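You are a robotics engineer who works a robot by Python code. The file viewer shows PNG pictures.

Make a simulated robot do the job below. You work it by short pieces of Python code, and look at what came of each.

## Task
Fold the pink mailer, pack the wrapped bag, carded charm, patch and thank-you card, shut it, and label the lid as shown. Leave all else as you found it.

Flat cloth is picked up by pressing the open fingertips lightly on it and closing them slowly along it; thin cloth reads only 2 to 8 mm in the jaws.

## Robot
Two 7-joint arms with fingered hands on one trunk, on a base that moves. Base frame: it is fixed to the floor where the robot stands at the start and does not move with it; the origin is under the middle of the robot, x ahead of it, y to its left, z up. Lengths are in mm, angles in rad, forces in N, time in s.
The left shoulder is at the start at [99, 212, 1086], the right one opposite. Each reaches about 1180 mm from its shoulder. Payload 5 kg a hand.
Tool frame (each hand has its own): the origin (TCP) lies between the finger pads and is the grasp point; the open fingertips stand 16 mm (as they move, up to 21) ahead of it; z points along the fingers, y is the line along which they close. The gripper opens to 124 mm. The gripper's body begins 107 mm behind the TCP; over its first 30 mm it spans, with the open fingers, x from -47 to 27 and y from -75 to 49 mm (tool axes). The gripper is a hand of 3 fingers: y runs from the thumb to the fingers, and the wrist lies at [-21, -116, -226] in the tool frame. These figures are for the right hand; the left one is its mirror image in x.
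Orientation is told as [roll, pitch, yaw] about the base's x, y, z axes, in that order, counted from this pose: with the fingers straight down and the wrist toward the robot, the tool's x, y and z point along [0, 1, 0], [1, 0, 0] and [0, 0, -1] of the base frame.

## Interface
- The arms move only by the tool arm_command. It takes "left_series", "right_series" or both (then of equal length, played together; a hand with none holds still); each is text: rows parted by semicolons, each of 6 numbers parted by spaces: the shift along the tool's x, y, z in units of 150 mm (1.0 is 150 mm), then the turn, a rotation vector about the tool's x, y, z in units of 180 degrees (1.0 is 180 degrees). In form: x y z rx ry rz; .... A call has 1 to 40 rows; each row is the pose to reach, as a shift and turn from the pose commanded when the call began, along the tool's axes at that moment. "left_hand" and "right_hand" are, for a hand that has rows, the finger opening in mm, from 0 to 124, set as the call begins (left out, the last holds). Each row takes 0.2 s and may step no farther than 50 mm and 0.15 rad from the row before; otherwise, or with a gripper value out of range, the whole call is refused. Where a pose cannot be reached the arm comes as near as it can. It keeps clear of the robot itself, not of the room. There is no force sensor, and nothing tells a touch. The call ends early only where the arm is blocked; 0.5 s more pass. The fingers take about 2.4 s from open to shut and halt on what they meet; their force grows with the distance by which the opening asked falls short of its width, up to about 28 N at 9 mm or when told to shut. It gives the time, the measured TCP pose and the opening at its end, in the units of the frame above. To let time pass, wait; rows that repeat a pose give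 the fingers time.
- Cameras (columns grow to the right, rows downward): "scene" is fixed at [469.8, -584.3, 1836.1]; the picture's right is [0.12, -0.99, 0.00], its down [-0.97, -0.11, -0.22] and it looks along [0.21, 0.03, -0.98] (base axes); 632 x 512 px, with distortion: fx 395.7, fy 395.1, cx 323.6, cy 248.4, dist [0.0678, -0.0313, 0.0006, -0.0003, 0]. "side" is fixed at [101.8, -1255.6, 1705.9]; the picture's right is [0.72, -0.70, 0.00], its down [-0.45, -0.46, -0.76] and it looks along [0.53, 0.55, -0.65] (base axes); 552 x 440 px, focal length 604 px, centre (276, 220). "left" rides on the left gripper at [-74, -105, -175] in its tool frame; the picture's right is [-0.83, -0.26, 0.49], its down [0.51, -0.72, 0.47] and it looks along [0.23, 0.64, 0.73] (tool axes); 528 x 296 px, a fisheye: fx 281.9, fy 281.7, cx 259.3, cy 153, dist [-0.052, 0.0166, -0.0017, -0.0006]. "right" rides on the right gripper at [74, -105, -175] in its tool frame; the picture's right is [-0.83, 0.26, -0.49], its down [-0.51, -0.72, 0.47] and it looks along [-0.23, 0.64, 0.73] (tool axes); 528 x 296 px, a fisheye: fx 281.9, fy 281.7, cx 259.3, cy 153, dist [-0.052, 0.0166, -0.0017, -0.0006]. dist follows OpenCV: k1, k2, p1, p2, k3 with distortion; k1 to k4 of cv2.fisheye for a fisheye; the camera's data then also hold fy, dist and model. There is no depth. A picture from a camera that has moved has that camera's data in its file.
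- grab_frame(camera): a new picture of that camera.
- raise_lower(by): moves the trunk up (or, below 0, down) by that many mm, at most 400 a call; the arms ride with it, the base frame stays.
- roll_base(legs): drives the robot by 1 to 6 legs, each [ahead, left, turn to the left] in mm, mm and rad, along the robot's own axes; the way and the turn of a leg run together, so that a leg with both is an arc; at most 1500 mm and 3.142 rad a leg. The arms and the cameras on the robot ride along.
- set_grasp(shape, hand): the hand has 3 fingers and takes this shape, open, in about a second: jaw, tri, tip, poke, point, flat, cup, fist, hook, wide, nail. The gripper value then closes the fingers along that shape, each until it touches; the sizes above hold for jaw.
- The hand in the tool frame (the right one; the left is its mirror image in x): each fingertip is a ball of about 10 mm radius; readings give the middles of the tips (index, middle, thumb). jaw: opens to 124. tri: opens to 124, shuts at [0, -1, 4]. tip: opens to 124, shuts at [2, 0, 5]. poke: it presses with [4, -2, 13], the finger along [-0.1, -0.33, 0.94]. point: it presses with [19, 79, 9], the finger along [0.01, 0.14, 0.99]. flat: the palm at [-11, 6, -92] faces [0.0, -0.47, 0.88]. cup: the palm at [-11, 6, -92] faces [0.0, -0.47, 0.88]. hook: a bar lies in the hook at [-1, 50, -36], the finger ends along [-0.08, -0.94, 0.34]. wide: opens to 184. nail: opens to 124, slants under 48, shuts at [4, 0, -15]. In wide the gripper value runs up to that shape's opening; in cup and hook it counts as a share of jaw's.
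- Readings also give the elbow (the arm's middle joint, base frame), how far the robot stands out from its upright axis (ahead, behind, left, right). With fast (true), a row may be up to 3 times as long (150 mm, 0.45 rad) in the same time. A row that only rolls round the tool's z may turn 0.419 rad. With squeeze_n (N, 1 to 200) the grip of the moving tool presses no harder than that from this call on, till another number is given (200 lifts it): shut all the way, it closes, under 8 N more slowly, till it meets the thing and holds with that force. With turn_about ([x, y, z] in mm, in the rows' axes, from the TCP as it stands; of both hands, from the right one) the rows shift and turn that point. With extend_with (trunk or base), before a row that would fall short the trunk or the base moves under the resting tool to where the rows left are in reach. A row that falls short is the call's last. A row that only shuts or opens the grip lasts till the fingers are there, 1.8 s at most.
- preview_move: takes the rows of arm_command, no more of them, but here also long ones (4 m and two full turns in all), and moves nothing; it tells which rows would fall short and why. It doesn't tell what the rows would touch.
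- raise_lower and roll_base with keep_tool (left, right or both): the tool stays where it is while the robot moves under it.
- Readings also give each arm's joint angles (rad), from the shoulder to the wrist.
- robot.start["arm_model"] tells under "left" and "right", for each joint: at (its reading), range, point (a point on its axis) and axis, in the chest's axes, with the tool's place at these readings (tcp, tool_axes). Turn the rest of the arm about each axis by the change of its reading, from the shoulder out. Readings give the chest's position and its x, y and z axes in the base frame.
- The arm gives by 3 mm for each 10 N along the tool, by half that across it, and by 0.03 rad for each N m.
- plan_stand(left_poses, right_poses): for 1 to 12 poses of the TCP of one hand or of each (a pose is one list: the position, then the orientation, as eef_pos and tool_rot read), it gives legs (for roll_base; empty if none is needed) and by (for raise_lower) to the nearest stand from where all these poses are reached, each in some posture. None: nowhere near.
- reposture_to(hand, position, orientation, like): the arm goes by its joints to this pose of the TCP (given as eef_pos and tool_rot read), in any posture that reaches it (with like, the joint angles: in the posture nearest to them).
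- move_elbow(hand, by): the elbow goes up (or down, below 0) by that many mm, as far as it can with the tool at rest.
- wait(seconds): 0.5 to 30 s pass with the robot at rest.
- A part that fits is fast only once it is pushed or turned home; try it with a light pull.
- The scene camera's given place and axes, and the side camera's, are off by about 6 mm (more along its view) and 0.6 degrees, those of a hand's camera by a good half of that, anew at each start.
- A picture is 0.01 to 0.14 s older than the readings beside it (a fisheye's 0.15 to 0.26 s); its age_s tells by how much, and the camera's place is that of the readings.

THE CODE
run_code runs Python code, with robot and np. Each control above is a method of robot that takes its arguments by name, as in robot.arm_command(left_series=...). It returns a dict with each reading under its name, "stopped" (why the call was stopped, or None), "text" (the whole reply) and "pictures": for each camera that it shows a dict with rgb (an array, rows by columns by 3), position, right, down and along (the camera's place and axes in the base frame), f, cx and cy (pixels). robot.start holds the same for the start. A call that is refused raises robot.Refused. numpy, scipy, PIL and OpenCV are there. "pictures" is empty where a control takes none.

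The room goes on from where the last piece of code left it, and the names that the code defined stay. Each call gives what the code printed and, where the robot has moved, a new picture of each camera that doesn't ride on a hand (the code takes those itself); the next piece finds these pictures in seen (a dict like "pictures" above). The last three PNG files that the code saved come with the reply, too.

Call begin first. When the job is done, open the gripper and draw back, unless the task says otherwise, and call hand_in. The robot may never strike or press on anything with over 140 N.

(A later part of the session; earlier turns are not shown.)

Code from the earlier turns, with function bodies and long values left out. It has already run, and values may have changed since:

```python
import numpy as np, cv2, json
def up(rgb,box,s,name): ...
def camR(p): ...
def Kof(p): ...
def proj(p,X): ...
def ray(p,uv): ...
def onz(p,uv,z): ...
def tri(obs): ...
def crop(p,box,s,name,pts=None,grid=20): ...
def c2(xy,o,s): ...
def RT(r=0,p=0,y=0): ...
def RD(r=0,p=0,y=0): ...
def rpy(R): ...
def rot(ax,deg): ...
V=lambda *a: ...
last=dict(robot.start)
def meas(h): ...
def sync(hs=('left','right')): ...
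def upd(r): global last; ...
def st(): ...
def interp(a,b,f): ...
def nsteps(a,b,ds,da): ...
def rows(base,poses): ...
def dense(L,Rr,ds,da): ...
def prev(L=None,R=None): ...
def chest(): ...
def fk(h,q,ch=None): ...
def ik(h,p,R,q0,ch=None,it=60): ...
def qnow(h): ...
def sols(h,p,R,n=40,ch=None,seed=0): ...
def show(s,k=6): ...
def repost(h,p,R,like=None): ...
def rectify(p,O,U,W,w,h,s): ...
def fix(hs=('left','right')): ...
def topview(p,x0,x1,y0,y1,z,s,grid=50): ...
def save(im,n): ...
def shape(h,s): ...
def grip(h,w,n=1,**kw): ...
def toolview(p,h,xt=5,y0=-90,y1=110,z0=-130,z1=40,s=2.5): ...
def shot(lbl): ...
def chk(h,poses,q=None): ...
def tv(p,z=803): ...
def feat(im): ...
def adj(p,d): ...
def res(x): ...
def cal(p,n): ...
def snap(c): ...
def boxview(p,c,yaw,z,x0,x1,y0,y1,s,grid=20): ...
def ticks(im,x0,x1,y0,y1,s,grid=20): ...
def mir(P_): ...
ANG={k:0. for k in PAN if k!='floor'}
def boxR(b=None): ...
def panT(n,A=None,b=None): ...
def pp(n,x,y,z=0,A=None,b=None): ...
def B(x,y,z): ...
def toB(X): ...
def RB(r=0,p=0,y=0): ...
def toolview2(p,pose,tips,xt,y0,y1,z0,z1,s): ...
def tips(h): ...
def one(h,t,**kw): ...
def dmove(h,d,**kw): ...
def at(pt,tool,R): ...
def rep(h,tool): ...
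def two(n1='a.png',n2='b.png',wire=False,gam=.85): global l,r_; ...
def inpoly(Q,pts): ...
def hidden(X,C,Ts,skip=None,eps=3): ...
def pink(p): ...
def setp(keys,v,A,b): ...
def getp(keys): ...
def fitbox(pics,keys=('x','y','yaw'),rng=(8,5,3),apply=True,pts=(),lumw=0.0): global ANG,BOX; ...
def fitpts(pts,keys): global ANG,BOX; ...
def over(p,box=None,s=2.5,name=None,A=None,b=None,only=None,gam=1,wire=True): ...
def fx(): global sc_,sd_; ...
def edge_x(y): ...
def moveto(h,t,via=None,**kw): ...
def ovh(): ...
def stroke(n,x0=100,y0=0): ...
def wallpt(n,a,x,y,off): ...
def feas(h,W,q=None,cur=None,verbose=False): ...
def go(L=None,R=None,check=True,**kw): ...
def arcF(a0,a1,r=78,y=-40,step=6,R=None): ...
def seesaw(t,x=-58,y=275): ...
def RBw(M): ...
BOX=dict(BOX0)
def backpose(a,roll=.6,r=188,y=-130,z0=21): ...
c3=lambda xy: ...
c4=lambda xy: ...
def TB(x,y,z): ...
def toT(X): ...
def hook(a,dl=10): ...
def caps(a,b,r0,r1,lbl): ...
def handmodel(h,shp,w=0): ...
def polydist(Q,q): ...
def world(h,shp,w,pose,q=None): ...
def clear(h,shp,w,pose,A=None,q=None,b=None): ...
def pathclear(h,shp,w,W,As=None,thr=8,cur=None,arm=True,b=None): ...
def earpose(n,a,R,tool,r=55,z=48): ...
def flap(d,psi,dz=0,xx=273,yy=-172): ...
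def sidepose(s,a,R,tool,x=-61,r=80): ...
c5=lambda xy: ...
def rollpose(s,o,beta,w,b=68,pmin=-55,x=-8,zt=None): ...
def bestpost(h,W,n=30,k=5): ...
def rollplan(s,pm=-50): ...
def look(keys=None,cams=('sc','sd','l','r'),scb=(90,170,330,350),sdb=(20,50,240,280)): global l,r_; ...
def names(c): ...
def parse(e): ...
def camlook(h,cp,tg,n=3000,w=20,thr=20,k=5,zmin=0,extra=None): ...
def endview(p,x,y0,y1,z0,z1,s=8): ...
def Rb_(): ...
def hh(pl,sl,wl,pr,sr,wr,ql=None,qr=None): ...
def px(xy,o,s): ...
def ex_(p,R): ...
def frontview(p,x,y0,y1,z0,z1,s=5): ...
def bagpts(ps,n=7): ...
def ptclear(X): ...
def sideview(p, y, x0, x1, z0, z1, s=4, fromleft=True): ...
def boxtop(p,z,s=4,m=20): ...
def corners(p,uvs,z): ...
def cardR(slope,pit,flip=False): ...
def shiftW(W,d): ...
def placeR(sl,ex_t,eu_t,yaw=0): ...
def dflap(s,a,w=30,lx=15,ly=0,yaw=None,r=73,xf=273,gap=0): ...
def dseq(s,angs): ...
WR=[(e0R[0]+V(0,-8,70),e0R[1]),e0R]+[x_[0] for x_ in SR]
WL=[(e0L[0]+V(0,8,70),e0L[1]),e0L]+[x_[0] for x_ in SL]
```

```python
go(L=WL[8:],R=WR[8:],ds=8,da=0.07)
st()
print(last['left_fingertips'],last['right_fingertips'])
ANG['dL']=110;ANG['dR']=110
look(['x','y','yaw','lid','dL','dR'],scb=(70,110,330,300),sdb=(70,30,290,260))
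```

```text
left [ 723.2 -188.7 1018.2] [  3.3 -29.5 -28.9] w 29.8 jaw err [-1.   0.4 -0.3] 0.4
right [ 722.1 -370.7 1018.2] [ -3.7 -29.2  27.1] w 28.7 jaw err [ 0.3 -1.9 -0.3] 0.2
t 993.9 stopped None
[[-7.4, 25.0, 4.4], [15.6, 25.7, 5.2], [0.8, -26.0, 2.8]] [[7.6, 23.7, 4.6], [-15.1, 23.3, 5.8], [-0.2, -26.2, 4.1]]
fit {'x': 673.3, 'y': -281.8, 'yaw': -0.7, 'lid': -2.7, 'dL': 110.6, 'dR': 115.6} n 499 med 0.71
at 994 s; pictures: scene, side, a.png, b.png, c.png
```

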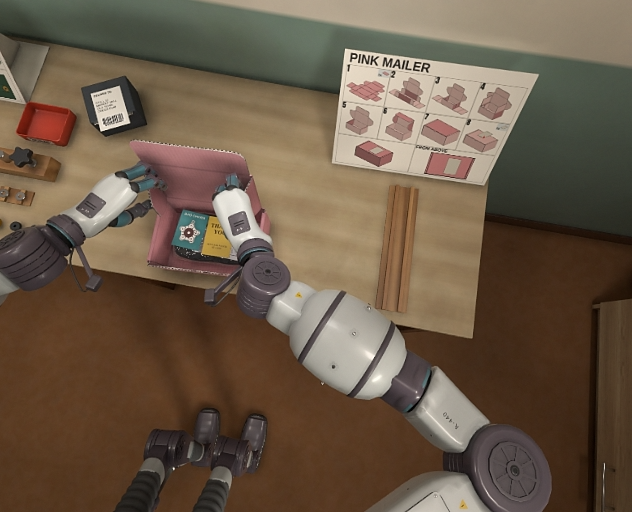

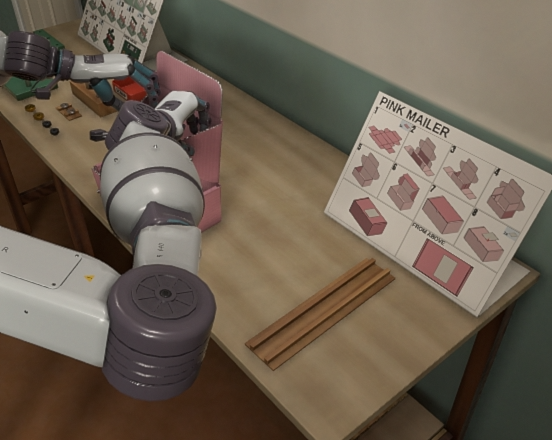

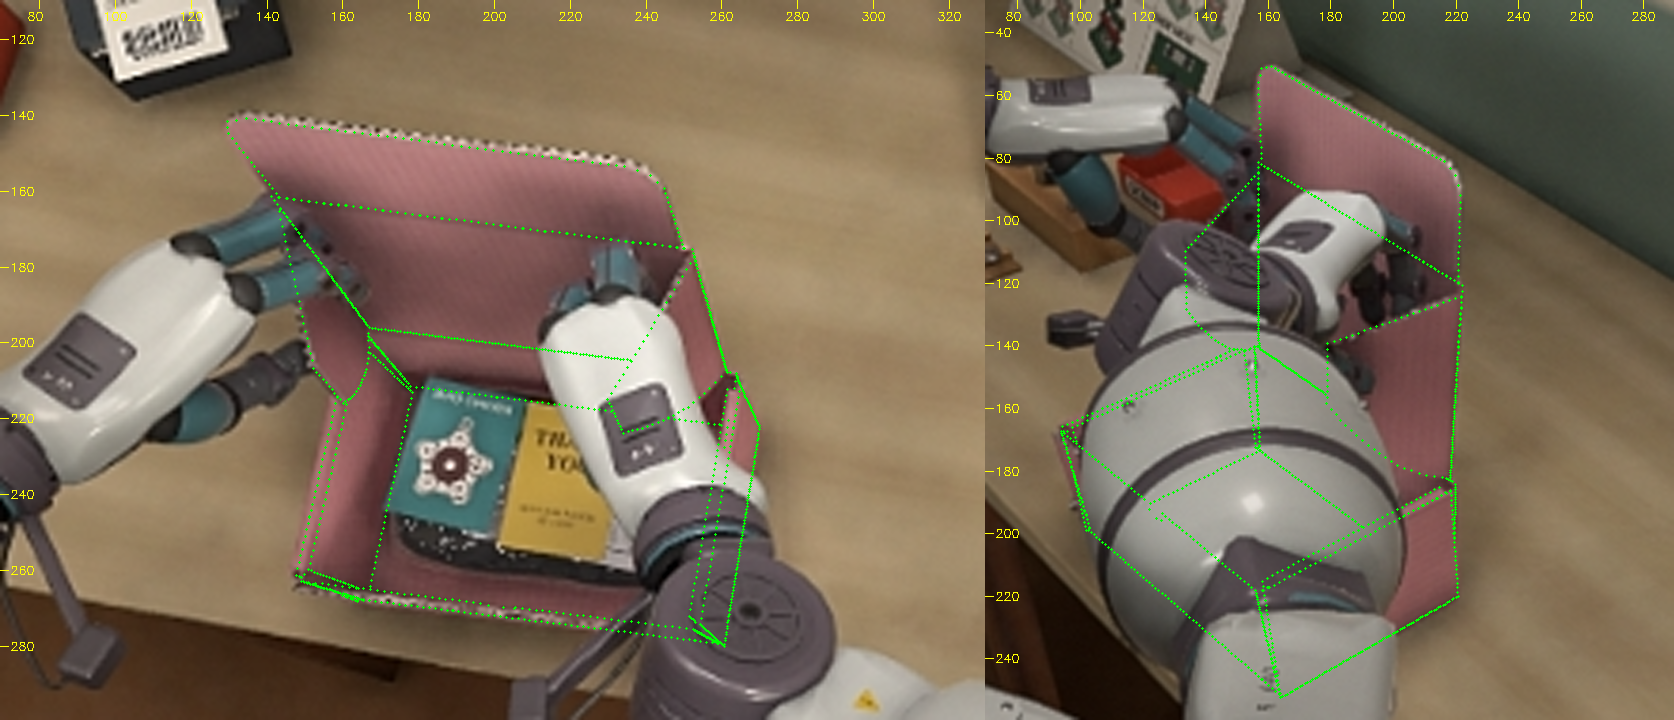

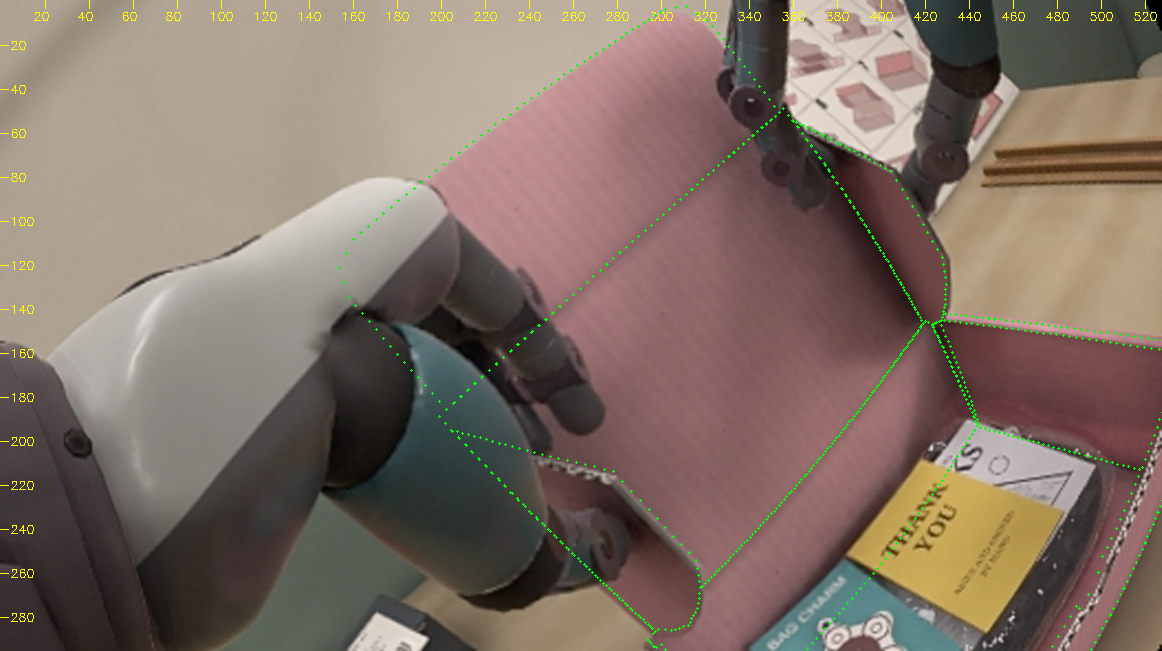

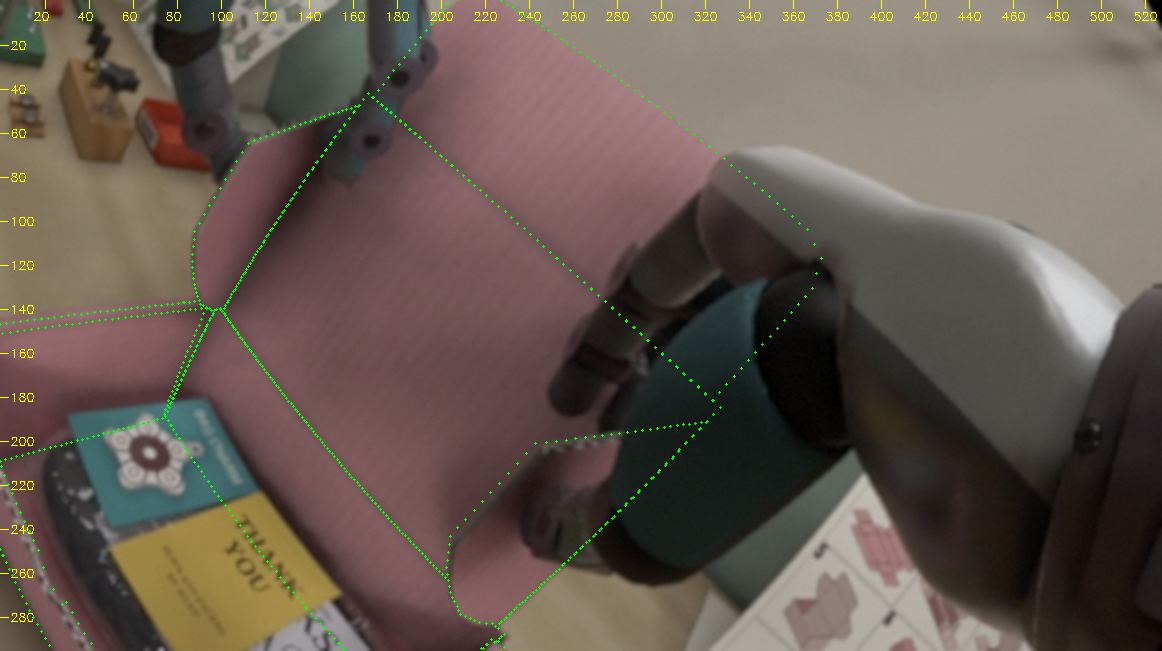

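```python
ANG['lid']=-1.5
for s in (1,-1):
    for a,g in ((100,0),(90,2),(80,4),(75,4)):
        p,y,A=dflap(s,a,gap=g)
        print(s,a,g,np.round(p[0],1),np.round(np.degrees(rpy(p[1])),1))
print([ (np.round(p[0],1)) for p in WL[9:12]])
```

```text
Traceback (most recent call last):
  File "code175", line 4, in <module>
    p,y,A=dflap(s,a,gap=g)
          ~~~~~^^^^^^^^^^^
  File "code164", line 4, in dflap
    sg=1 if s=='L' else -1; A=dict(ANG); A['d'+s]=a; n='d'+s
                                           ~~~^~
TypeError: can only concatenate str (not "int") to str
at 994 s; pictures: none, as the robot has not moved
```

```python
for s in 'LR':
    for a,g in ((100,0),(90,2),(80,4),(75,4)):
        p,y,A=dflap(s,a,gap=g)
        print(s,a,g,np.round(p[0],1),np.round(np.degrees(rpy(p[1])),1))
print([ (np.round(p[0],1)) for p in WL[9:13]])
print([ (np.round(p[0],1)) for p in WR[9:13]])
```

```text
L 100 0 [ 718.8 -181.4 1013.5] [  8.3 -12.5 -34.8]
L 90 2 [ 715.9 -171.2 1012.4] [ 11.2 -10.1 -49.1]
L 80 4 [ 714.7 -160.5 1010.6] [ 13.3  -7.  -63.6]
L 75 4 [ 715.5 -155.4 1009.8] [ 13.8  -5.8 -68.3]
R 100 0 [ 716.4 -383.3 1013.5] [ -8.3 -12.5  33.4]
R 90 2 [ 713.2 -393.4 1012.4] [-11.2 -10.1  47.7]
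R 80 4 [ 711.8 -404.2 1010.6] [-13.3  -7.   62.2]
R 75 4 [ 712.5 -409.2 1009.8] [-13.8  -5.8  66.9]
[array([ 723.7, -148. , 1012.9]), array([ 721.2, -157.5, 1014.6]), array([ 720.3, -167.4, 1016.1]), array([ 721. , -177.4, 1017.4])]
[array([ 720.2, -409.9, 1012.9]), array([ 718. , -400.3, 1014.6]), array([ 717.3, -390.4, 1016.1]), array([ 718.3, -380.4, 1017.4])]
at 994 s; pictures: none, as the robot has not moved
```

```python
sh=V(-4,-3,0)
def shf(p,d): return (p[0]+d,p[1])
go(L=[shf(WL[i],sh) for i in (12,11,10)],R=[shf(WR[i],sh) for i in (12,11,10)],lh=44,rh=44,ds=8,da=0.07)
st()
ANG['dL']=80;ANG['dR']=82;ANG['lid']=-1
look(['x','y','yaw','lid','dL','dR'],scb=(70,110,330,300),sdb=(70,30,290,260))
```

```text
left [ 715.6 -160.  1014.2] [  9.6 -19.7 -55.7] w 43.4 jaw err [-1.6  0.5 -0.4] 0.2
right [ 713.3 -404.2 1012.4] [ -9.6 -19.5  53.9] w 43.2 jaw err [-0.7 -0.9 -2.2] 0.3
t 996.2 stopped None
fit {'x': 671.5, 'y': -278.9, 'yaw': -0.3, 'lid': -0.3, 'dL': 78.5, 'dR': 77.9} n 681 med 0.51
at 996 s; pictures: scene, side, a.png, b.png, c.png
```

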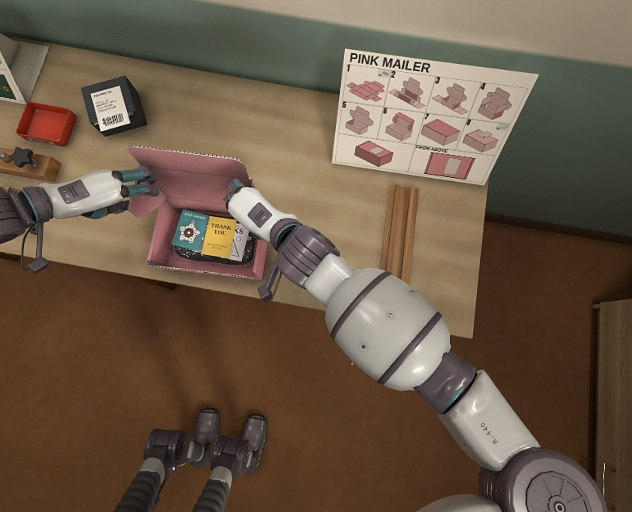

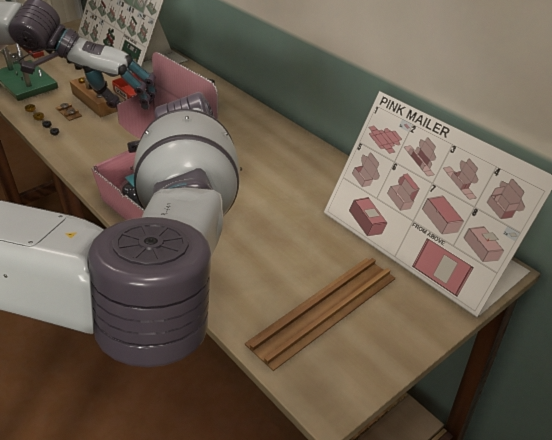

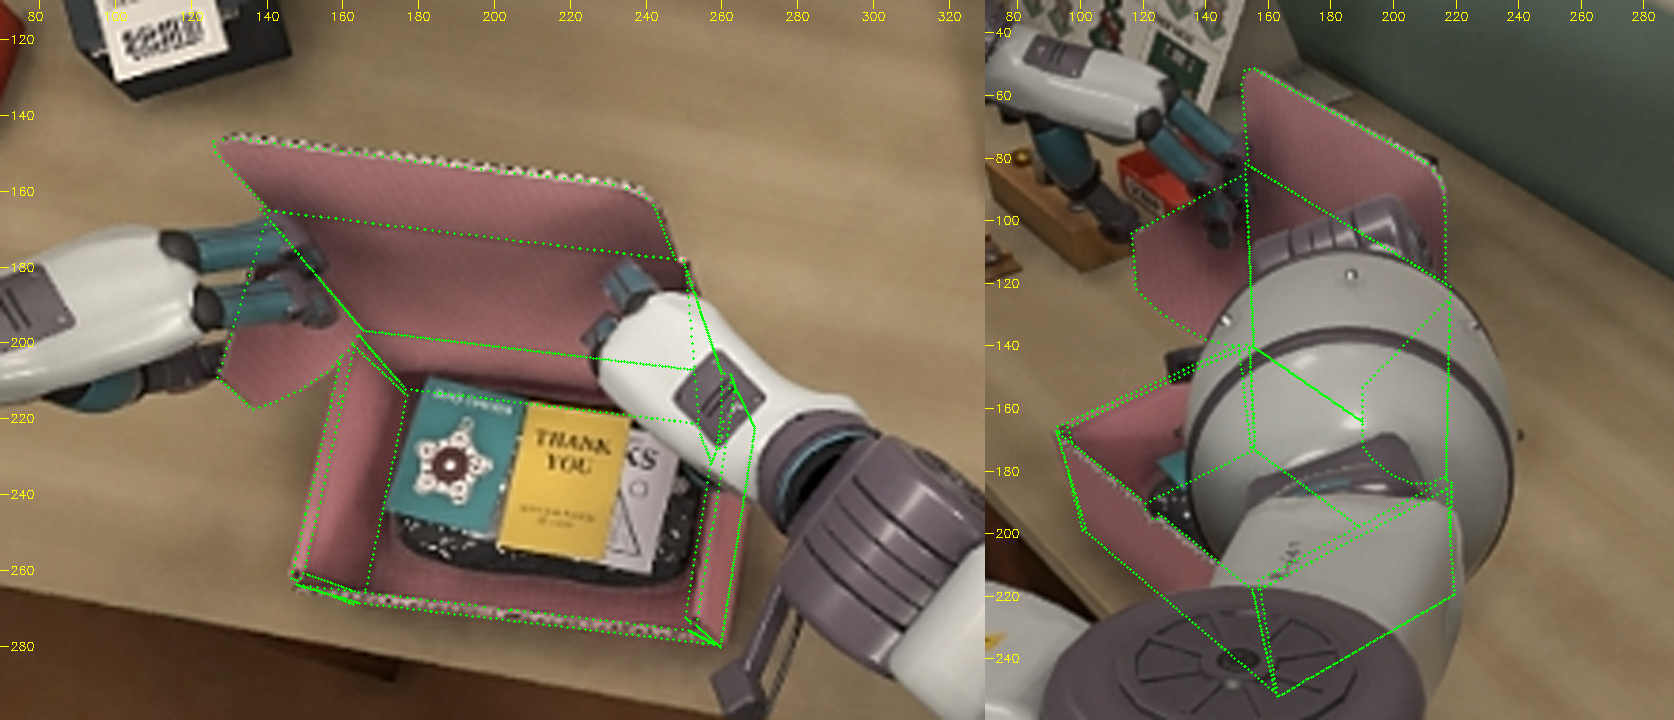

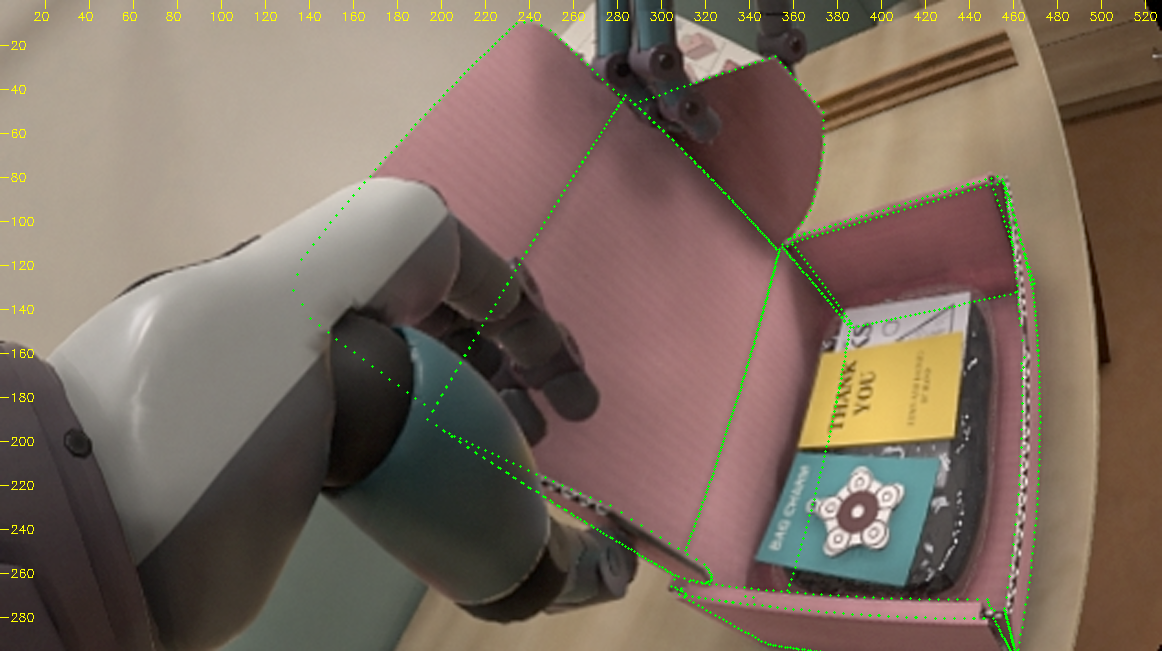

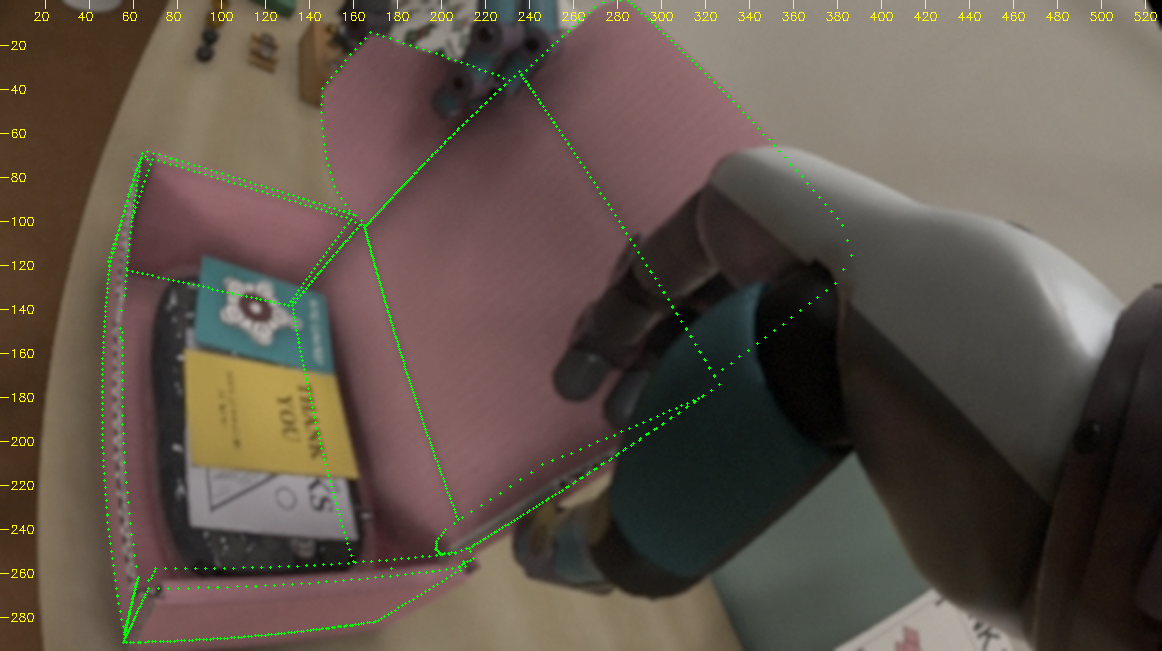

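```python
sh=V(-9,-0.5,0)
go(L=[shf(WL[9],sh)],R=[shf(WR[9],sh)],ds=8,da=0.07)
st()
look(['x','y','yaw','lid','dL','dR'],scb=(70,110,330,300),sdb=(70,30,290,260))
```

```text
left [ 714.4 -147.8 1011.5] [ 10.  -16.6 -64.7] w 43.3 jaw err [-0.3  0.7 -1.4] 0.2
right [ 710.9 -411.  1010.9] [-10.1 -16.6  63. ] w 43.2 jaw err [-0.3 -0.6 -2. ] 0.2
t 997.2 stopped None
fit {'x': 671.7, 'y': -277.3, 'yaw': -0.7, 'lid': -0.1, 'dL': 76.3, 'dR': 81.2} n 716 med 0.63
at 997 s; pictures: scene, side, a.png, b.png, c.png
```

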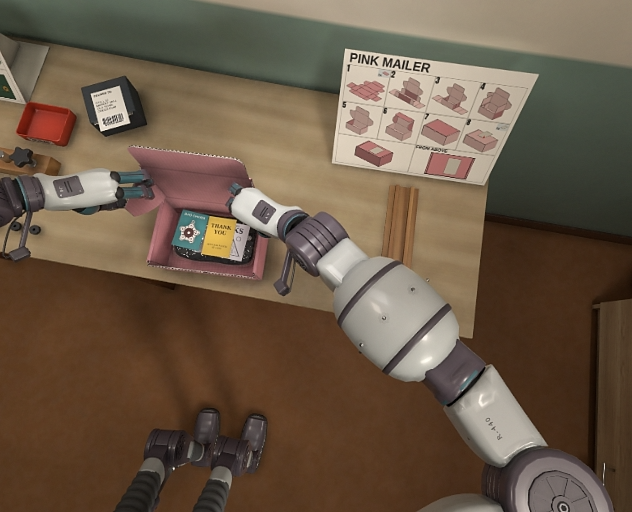

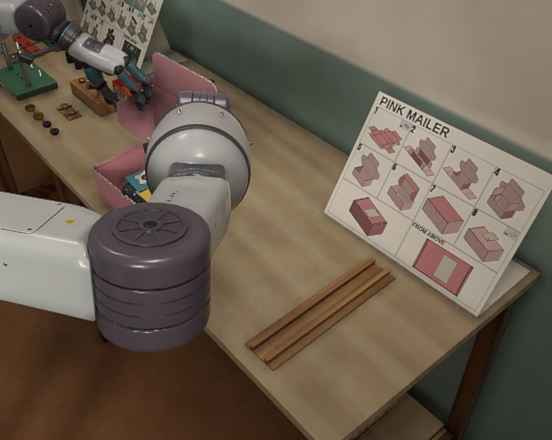

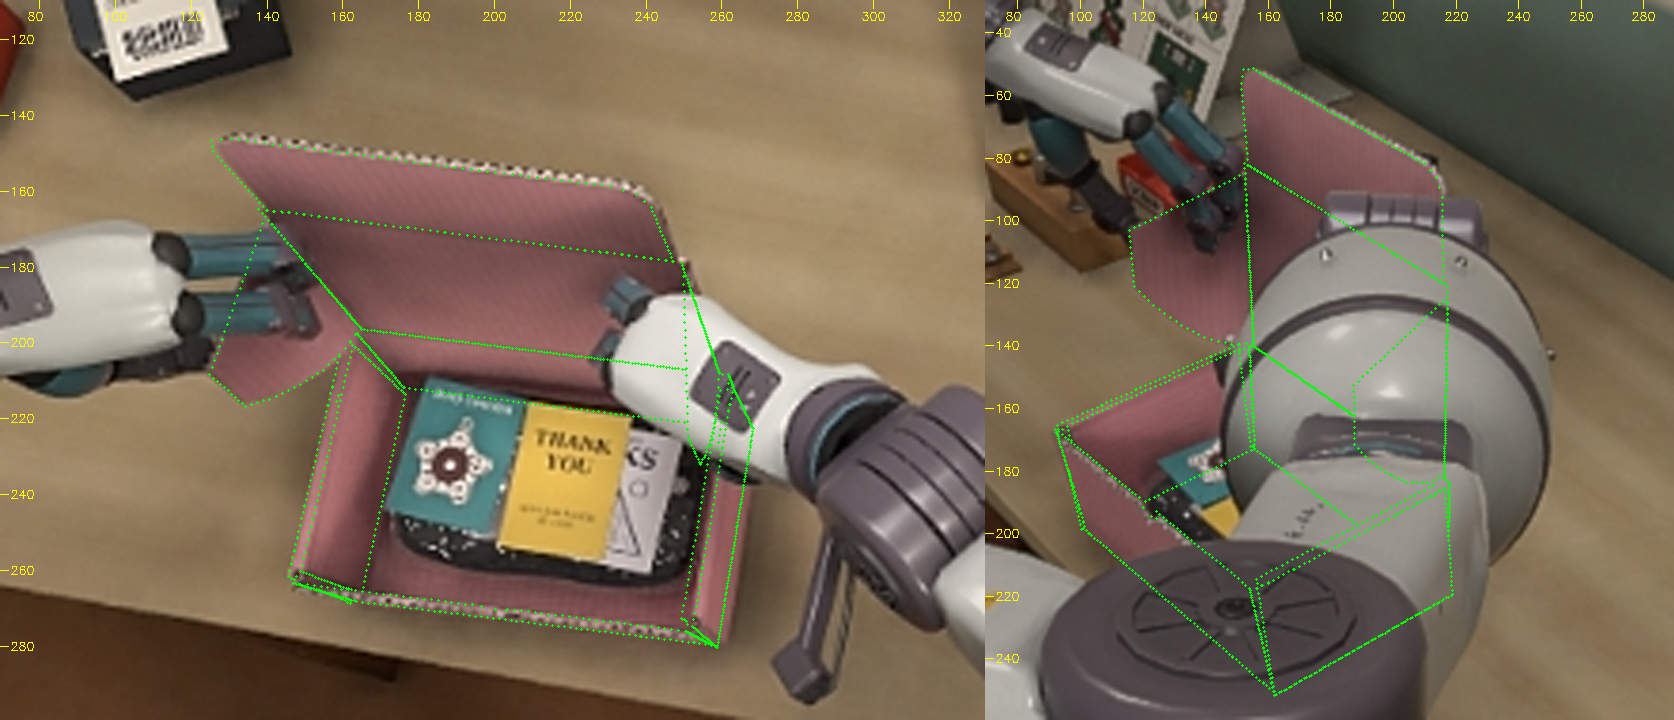

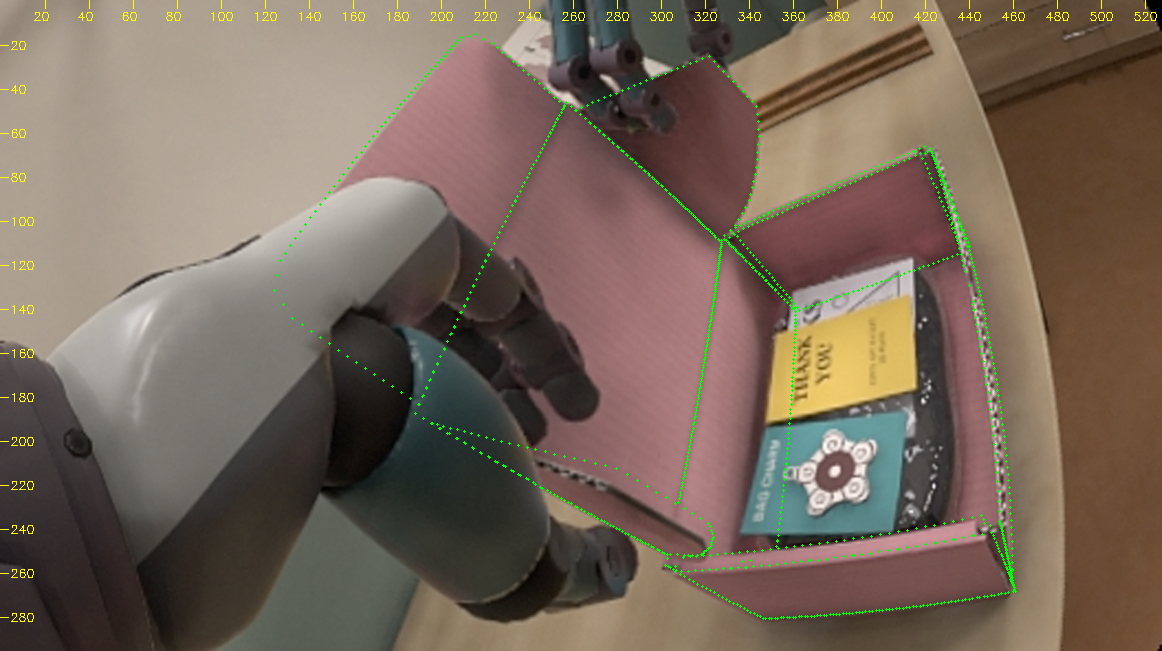

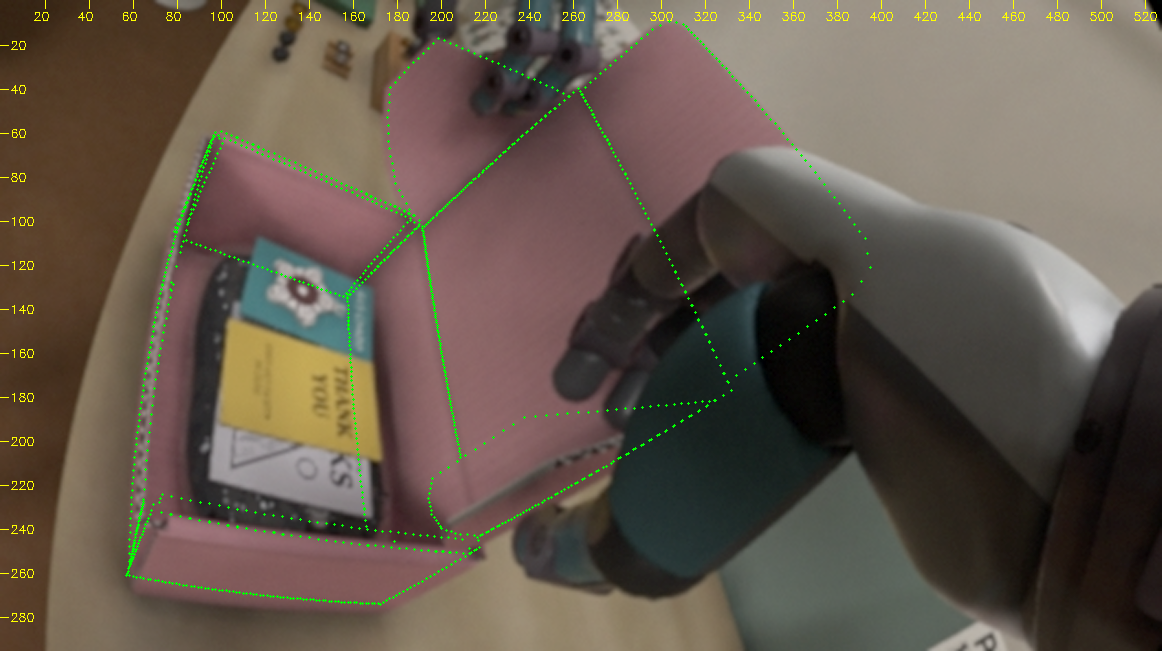

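```python
BOX['c'][:2]=(671.5,-279.5); BOX['yaw']=-0.5; ANG['lid']=-0.3; ANG['dL']=74; ANG['dR']=74
angs2=[70,80,90,100,108,115,121]
oL=dseq('L',angs2); oR=dseq('R',angs2)
print(type(oL),len(oL),type(oL[0]),len(oL[0]))
for o in (oL,oR):
    for e in o:
        try: print(np.round(e[0][0],1),np.round(np.degrees(rpy(e[0][1])),1))
        except Exception as ex: print(type(e),len(e))
```

```text
<class 'list'> 7 <class 'tuple'> 3
[ 713.9 -148.9 1012.9] [ 10.2 -16.6 -64.4]
[ 711.5 -158.4 1014.6] [  9.7 -19.5 -55.5]
[ 710.7 -168.3 1016.1] [  8.5 -22.7 -46.9]
[ 711.5 -178.3 1017.4] [  6.7 -25.8 -38.5]
[ 713.3 -186.2 1018.2] [  4.8 -28.2 -31.8]
[ 716.1 -192.7 1018.4] [  2.1 -29.5 -25.4]
[ 719.5 -197.9 1018.2] [ -0.9 -29.6 -19.2]
[ 711.7 -410.8 1012.9] [-10.2 -16.6  63.4]
[ 709.4 -401.2 1014.6] [ -9.7 -19.5  54.5]
[ 708.7 -391.3 1016.1] [ -8.5 -22.7  45.9]
[ 709.7 -381.3 1017.4] [ -6.7 -25.8  37.5]
[ 711.7 -373.5 1018.2] [ -4.8 -28.2  30.8]
[ 714.6 -367.  1018.4] [ -2.1 -29.5  24.4]
[ 718.  -361.9 1018.2] [  0.9 -29.6  18.2]
at 997 s; pictures: none, as the robot has not moved
```

```python
for a,eL,eR in zip(angs2,oL,oR):
    A=dict(ANG);A['dL']=a;A['dR']=a
    print(a,hh(eL[0],'jaw',30,eR[0],'jaw',30), clear('right','jaw',30,eR[0],A), clear('left','jaw',30,eL[0],A))
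print(feas('right',[e[0] for e in oR],verbose=True),feas('left',[e[0] for e in oL],verbose=True))
```

```text
'index2'), 'dL'): np.float64(17.77217116828258), (np.str_('middle1'), 'dL'): np.float64(31.397284561549228), (np.str_('flange'), 'oL'): np.float64(187.29550687121707), (np.str_('palm'), 'oL'): np.float64(196.14172875083628), (np.str_('cam'), 'oL'): np.float64(214.37088811005836), (np.str_('middle2'), 'oL'): np.float64(138.1225355065941), (np.str_('indextip'), 'oL'): np.float64(130.56670875191864), (np.str_('thumb1'), 'oL'): np.float64(134.5806998050073), (np.str_('thumb2'), 'oL'): np.float64(106.61153704961495), (np.str_('wrist'), 'oL'): np.float64(202.72588133392094), (np.str_('thumbtip'), 'oL'): np.float64(100.1209363569436), (np.str_('middletip'), 'oL'): np.float64(122.25188168169328), (np.str_('index1'), 'oL'): np.float64(169.50874516766706), (np.str_('index2'), 'oL'): np.float64(143.96934974902067), (np.str_('middle1'), 'oL'): np.float64(168.77993967942382), (np.str_('flange'), 'rL'): np.float64(187.11865479508776), (np.str_('palm'), 'rL'): np.float64(195.20237362367973), (np.str_('cam'), 'rL'): np.float64(212.93871949500542), (np.str_('middle2'), 'rL'): np.float64(135.43224724281384), (np.str_('indextip'), 'rL'): np.float64(126.62378723917459), (np.str_('thumb1'), 'rL'): np.float64(132.6114460741271), (np.str_('thumb2'), 'rL'): np.float64(103.83812985400412), (np.str_('wrist'), 'rL'): np.float64(203.73777931399286), (np.str_('thumbtip'), 'rL'): np.float64(96.79280518568402), (np.str_('middletip'), 'rL'): np.float64(119.3562514231136), (np.str_('index1'), 'rL'): np.float64(166.2476075434934), (np.str_('index2'), 'rL'): np.float64(140.30710393795897), (np.str_('middle1'), 'rL'): np.float64(166.35206075329964), (np.str_('flange'), 'iL'): np.float64(187.1186547950876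), (np.str_('palm'), 'iL'): np.float64(195.2023736236796), (np.str_('cam'), 'iL'): np.float64(212.93871949500527), (np.str_('middle2'), 'iL'): np.float64(135.43224724281367), (np.str_('indextip'), 'iL'): np.float64(126.62378723917445), (np.str_('thumb1'), 'iL'): np.float64(132.61144607412695), (np.str_('thumb2'), 'iL'): np.float64(103.83812985400397), (np.str_('wrist'), 'iL'): np.float64(204.1294656787066), (np.str_('thumbtip'), 'iL'): np.float64(96.79280518568386), (np.str_('middletip'), 'iL'): np.float64(119.35625142311346), (np.str_('index1'), 'iL'): np.float64(166.24760754349325), (np.str_('index2'), 'iL'): np.float64(140.30710393795883), (np.str_('middle1'), 'iL'): np.float64(166.3520607532995), (np.str_('flange'), 'eFR'): np.float64(314.7494637161584), (np.str_('palm'), 'eFR'): np.float64(290.32295091974294), (np.str_('cam'), 'eFR'): np.float64(280.1174854888714), (np.str_('middle2'), 'eFR'): np.float64(265.9498659141745), (np.str_('indextip'), 'eFR'): np.float64(237.27369249252675), (np.str_('thumb1'), 'eFR'): np.float64(257.0750762184955), (np.str_('thumb2'), 'eFR'): np.float64(238.41591154071526), (np.str_('wrist'), 'eFR'): np.float64(331.2198662028565), (np.str_('thumbtip'), 'eFR'): np.float64(233.18941897482526), (np.str_('middletip'), 'eFR'): np.float64(257.0620305783925), (np.str_('index1'), 'eFR'): np.float64(261.9446487113455), (np.str_('index2'), 'eFR'): np.float64(245.9031422589174), (np.str_('middle1'), 'eFR'): np.float64(284.3562446646627), (np.str_('flange'), 'eBR'): np.float64(330.85181797235174), (np.str_('palm'), 'eBR'): np.float64(284.67965544765593), (np.str_('cam'), 'eBR'): np.float64(317.5502681284113), (np.str_('middle2'), 'eBR'): np.float64(245.95993718734496), (np.str_('indextip'), 'eBR'): np.float64(218.91141168947266), (np.str_('thumb1'),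 'eBR'): np.float64(260.1597344380839), (np.str_('thumb2'), 'eBR'): np.float64(235.20697394895458), (np.str_('wrist'), 'eBR'): np.float64(361.36765792887155), (np.str_('thumbtip'), 'eBR'): np.float64(225.17058449072758), (np.str_('middletip'), 'eBR'): np.float64(237.81333672041026), (np.str_('index1'), 'eBR'): np.float64(245.35604966896614), (np.str_('index2'), 'eBR'): np.float64(227.55309512842928), (np.str_('middle1'), 'eBR'): np.float64(264.32848826842593), (np.str_('flange'), 'dR'): np.float64(222.96639031787703), (np.str_('palm'), 'dR'): np.float64(165.23966222391982), (np.str_('cam'), 'dR'): np.float64(218.94918545135687), (np.str_('middle2'), 'dR'): np.float64(158.85115938466976), (np.str_('indextip'), 'dR'): np.float64(133.9922723082635), (np.str_('thumb1'), 'dR'): np.float64(164.02731785210764), (np.str_('thumb2'), 'dR'): np.float64(153.08640489667604), (np.str_('wrist'), 'dR'): np.float64(258.75110334509174), (np.str_('thumbtip'), 'dR'): np.float64(148.43242480025955), (np.str_('middletip'), 'dR'): np.float64(157.93745079607623), (np.str_('index1'), 'dR'): np.float64(140.01674038709382), (np.str_('index2'), 'dR'): np.float64(134.97729661710972), (np.str_('middle1'), 'dR'): np.float64(165.01349934352785), (np.str_('flange'), 'oR'): np.float64(316.0907837121693), (np.str_('palm'), 'oR'): np.float64(285.8267017766693), (np.str_('cam'), 'oR'): np.float64(281.49714511796196), (np.str_('middle2'), 'oR'): np.float64(247.74362187140366), (np.str_('indextip'), 'oR'): np.float64(220.85625691699053), (np.str_('thumb1'), 'oR'): np.float64(257.8150187209239), (np.str_('thumb2'), 'oR'): np.float64(236.52426987622138), (np.str_('wrist'), 'oR'): np.float64(333.043998265395), (np.str_('thumbtip'), 'oR'): np.float64(227.83755835614352), (np.str_('middletip'), 'oR'): np.float64(239.87916096740813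), (np.str_('index1'), 'oR'): np.float64(246.804399035943), (np.str_('index2'), 'oR'): np.float64(229.27253994535997), (np.str_('middle1'), 'oR'): np.float64(265.6736132205528), (np.str_('flange'), 'rR'): np.float64(309.58755806897), (np.str_('palm'), 'rR'): np.float64(279.8462136152797), (np.str_('cam'), 'rR'): np.float64(276.6778109986394), (np.str_('middle2'), 'rR'): np.float64(240.92453951602735), (np.str_('indextip'), 'rR'): np.float64(214.00321537129506), (np.str_('thumb1'), 'rR'): np.float64(250.92991606889404), (np.str_('thumb2'), 'rR'): np.float64(229.3830369986723), (np.str_('wrist'), 'rR'): np.float64(327.4083255235092), (np.str_('thumbtip'), 'rR'): np.float64(220.63395950747105), (np.str_('middletip'), 'rR'): np.float64(232.87642186910782), (np.str_('index1'), 'rR'): np.float64(240.45192261730074), (np.str_('index2'), 'rR'): np.float64(222.59593222929018), (np.str_('middle1'), 'rR'): np.float64(259.1919782004585), (np.str_('flange'), 'iR'): np.float64(309.58755806897005), (np.str_('palm'), 'iR'): np.float64(279.8462136152798), (np.str_('cam'), 'iR'): np.float64(276.6778109986395), (np.str_('middle2'), 'iR'): np.float64(240.92453951602747), (np.str_('indextip'), 'iR'): np.float64(214.00321537129514), (np.str_('thumb1'), 'iR'): np.float64(250.92991606889416), (np.str_('thumb2'), 'iR'): np.float64(229.38303699867245), (np.str_('wrist'), 'iR'): np.float64(327.40832552350923), (np.str_('thumbtip'), 'iR'): np.float64(220.63395950747116), (np.str_('middletip'), 'iR'): np.float64(232.8764218691079), (np.str_('index1'), 'iR'): np.float64(240.45192261730085), (np.str_('index2'), 'iR'): np.float64(222.59593222929027), (np.str_('middle1'), 'iR'): np.float64(259.1919782004586), (np.str_('flange'), 'table'): np.float64(285.3838472860323), (np.str_('palm'), 'table'): np.float64(295.34063348539826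), (np.str_('cam'), 'table'): np.float64(321.92094388191964), (np.str_('middle2'), 'table'): np.float64(232.51023516656892), (np.str_('indextip'), 'table'): np.float64(216.48503413030653), (np.str_('thumb1'), 'table'): np.float64(232.0784524174585), (np.str_('thumb2'), 'table'): np.float64(201.5271664487267), (np.str_('wrist'), 'table'): np.float64(289.33735713339547), (np.str_('thumbtip'), 'table'): np.float64(192.5599280384472), (np.str_('middletip'), 'table'): np.float64(216.15312366705348), (np.str_('index1'), 'table'): np.float64(258.9319869333492), (np.str_('index2'), 'table'): np.float64(231.36110545547854), (np.str_('middle1'), 'table'): np.float64(263.89330749219175)}
right ok margin 0.29 lowest elbow 1172 [1.57, 1.01, -1.4, 2.22, 0.24, -0.91, 1.26]
left ok margin 0.30 lowest elbow 1075 [1.3, 0.83, -1.08, 2.21, 0.23, -1.07, 1.06]
True True
at 997 s; pictures: none, as the robot has not moved
```

```python
def cmin(d,n=3):
    return [(str(k[0]),str(k[1]),round(float(v),1)) for k,v in sorted(d.items(),key=lambda kv:kv[1])[:n]]
for a,eL,eR in zip(angs2,oL,oR):
    A=dict(ANG);A['dL']=a;A['dR']=a
    print(a,str(hh(eL[0],'jaw',30,eR[0],'jaw',30))[:150], cmin(clear('right','jaw',30,eR[0],A),5))
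```

```text
70 (np.float64(170.64960322982608), 'index1', 'index1') [('middletip', 'dR', -0.0), ('thumbtip', 'dR', 0.0), ('middle2', 'dR', 5.6), ('thumb2', 'dR', 6.3), ('indextip', 'dR', 17.7)]
80 (np.float64(156.120403686145), 'index1', 'index1') [('middletip', 'dR', -0.0), ('thumbtip', 'dR', 0.0), ('middle2', 'dR', 5.1), ('thumb2', 'dR', 7.4), ('indextip', 'dR', 17.6)]
90 (np.float64(142.58338197451505), 'index1', 'index1') [('thumbtip', 'dR', -0.0), ('middletip', 'dR', 0.0), ('middle2', 'dR', 5.2), ('thumb2', 'dR', 8.8), ('indextip', 'dR', 17.4)]
100 (np.float64(130.16930328627026), 'index1', 'index1') [('middletip', 'dR', -0.0), ('thumbtip', 'dR', 0.0), ('middle2', 'dR', 5.5), ('thumb2', 'dR', 10.3), ('indextip', 'dR', 16.9)]
108 (np.float64(121.23879441707473), 'index1', 'index1') [('thumbtip', 'dR', 0.0), ('middletip', 'dR', 0.0), ('middle2', 'dR', 5.9), ('thumb2', 'dR', 11.6), ('indextip', 'dR', 16.4)]
115 (np.float64(114.81452626863458), 'index1', 'index1') [('thumbtip', 'dR', -0.0), ('middletip', 'dR', 0.0), ('middle2', 'dR', 5.6), ('thumb2', 'dR', 12.6), ('middle2', 'lid', 15.0)]
121 (np.float64(99.76906269893823), 'cam', 'cam') [('middletip', 'dR', -0.0), ('thumbtip', 'dR', -0.0), ('middle2', 'dR', 4.5), ('middle2', 'lid', 11.5), ('middletip', 'lid', 12.0)]
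at 997 s; pictures: none, as the robot has not moved
```

```python
go(L=[oL[0][0],oL[1][0]],R=[oR[0][0],oR[1][0]],lh=30,rh=30,ds=8,da=0.05)
go(L=[e[0] for e in oL[2:]],R=[e[0] for e in oR[2:]],ds=8,da=0.06)
st()
ANG['dL']=121;ANG['dR']=121
look(['x','y','yaw','lid','dL','dR'],scb=(70,110,330,300),sdb=(70,30,290,260))
```

```text
left [ 718.6 -197.6 1018.1] [ -1.1 -29.3 -19.7] w 24.9 jaw err [-0.9  0.3 -0.1] 0.7
right [ 718.  -363.5 1017. ] [  0.9 -29.2  18.3] w 29.2 jaw err [-0.  -1.6 -1.2] 0.4
t 1001.7 stopped None
fit {'x': 672.2, 'y': -281.3, 'yaw': -0.1, 'lid': -0.7, 'dL': 120.5, 'dR': 121.1} n 440 med 0.61
at 1002 s; pictures: scene, side, a.png, b.png, c.png
```

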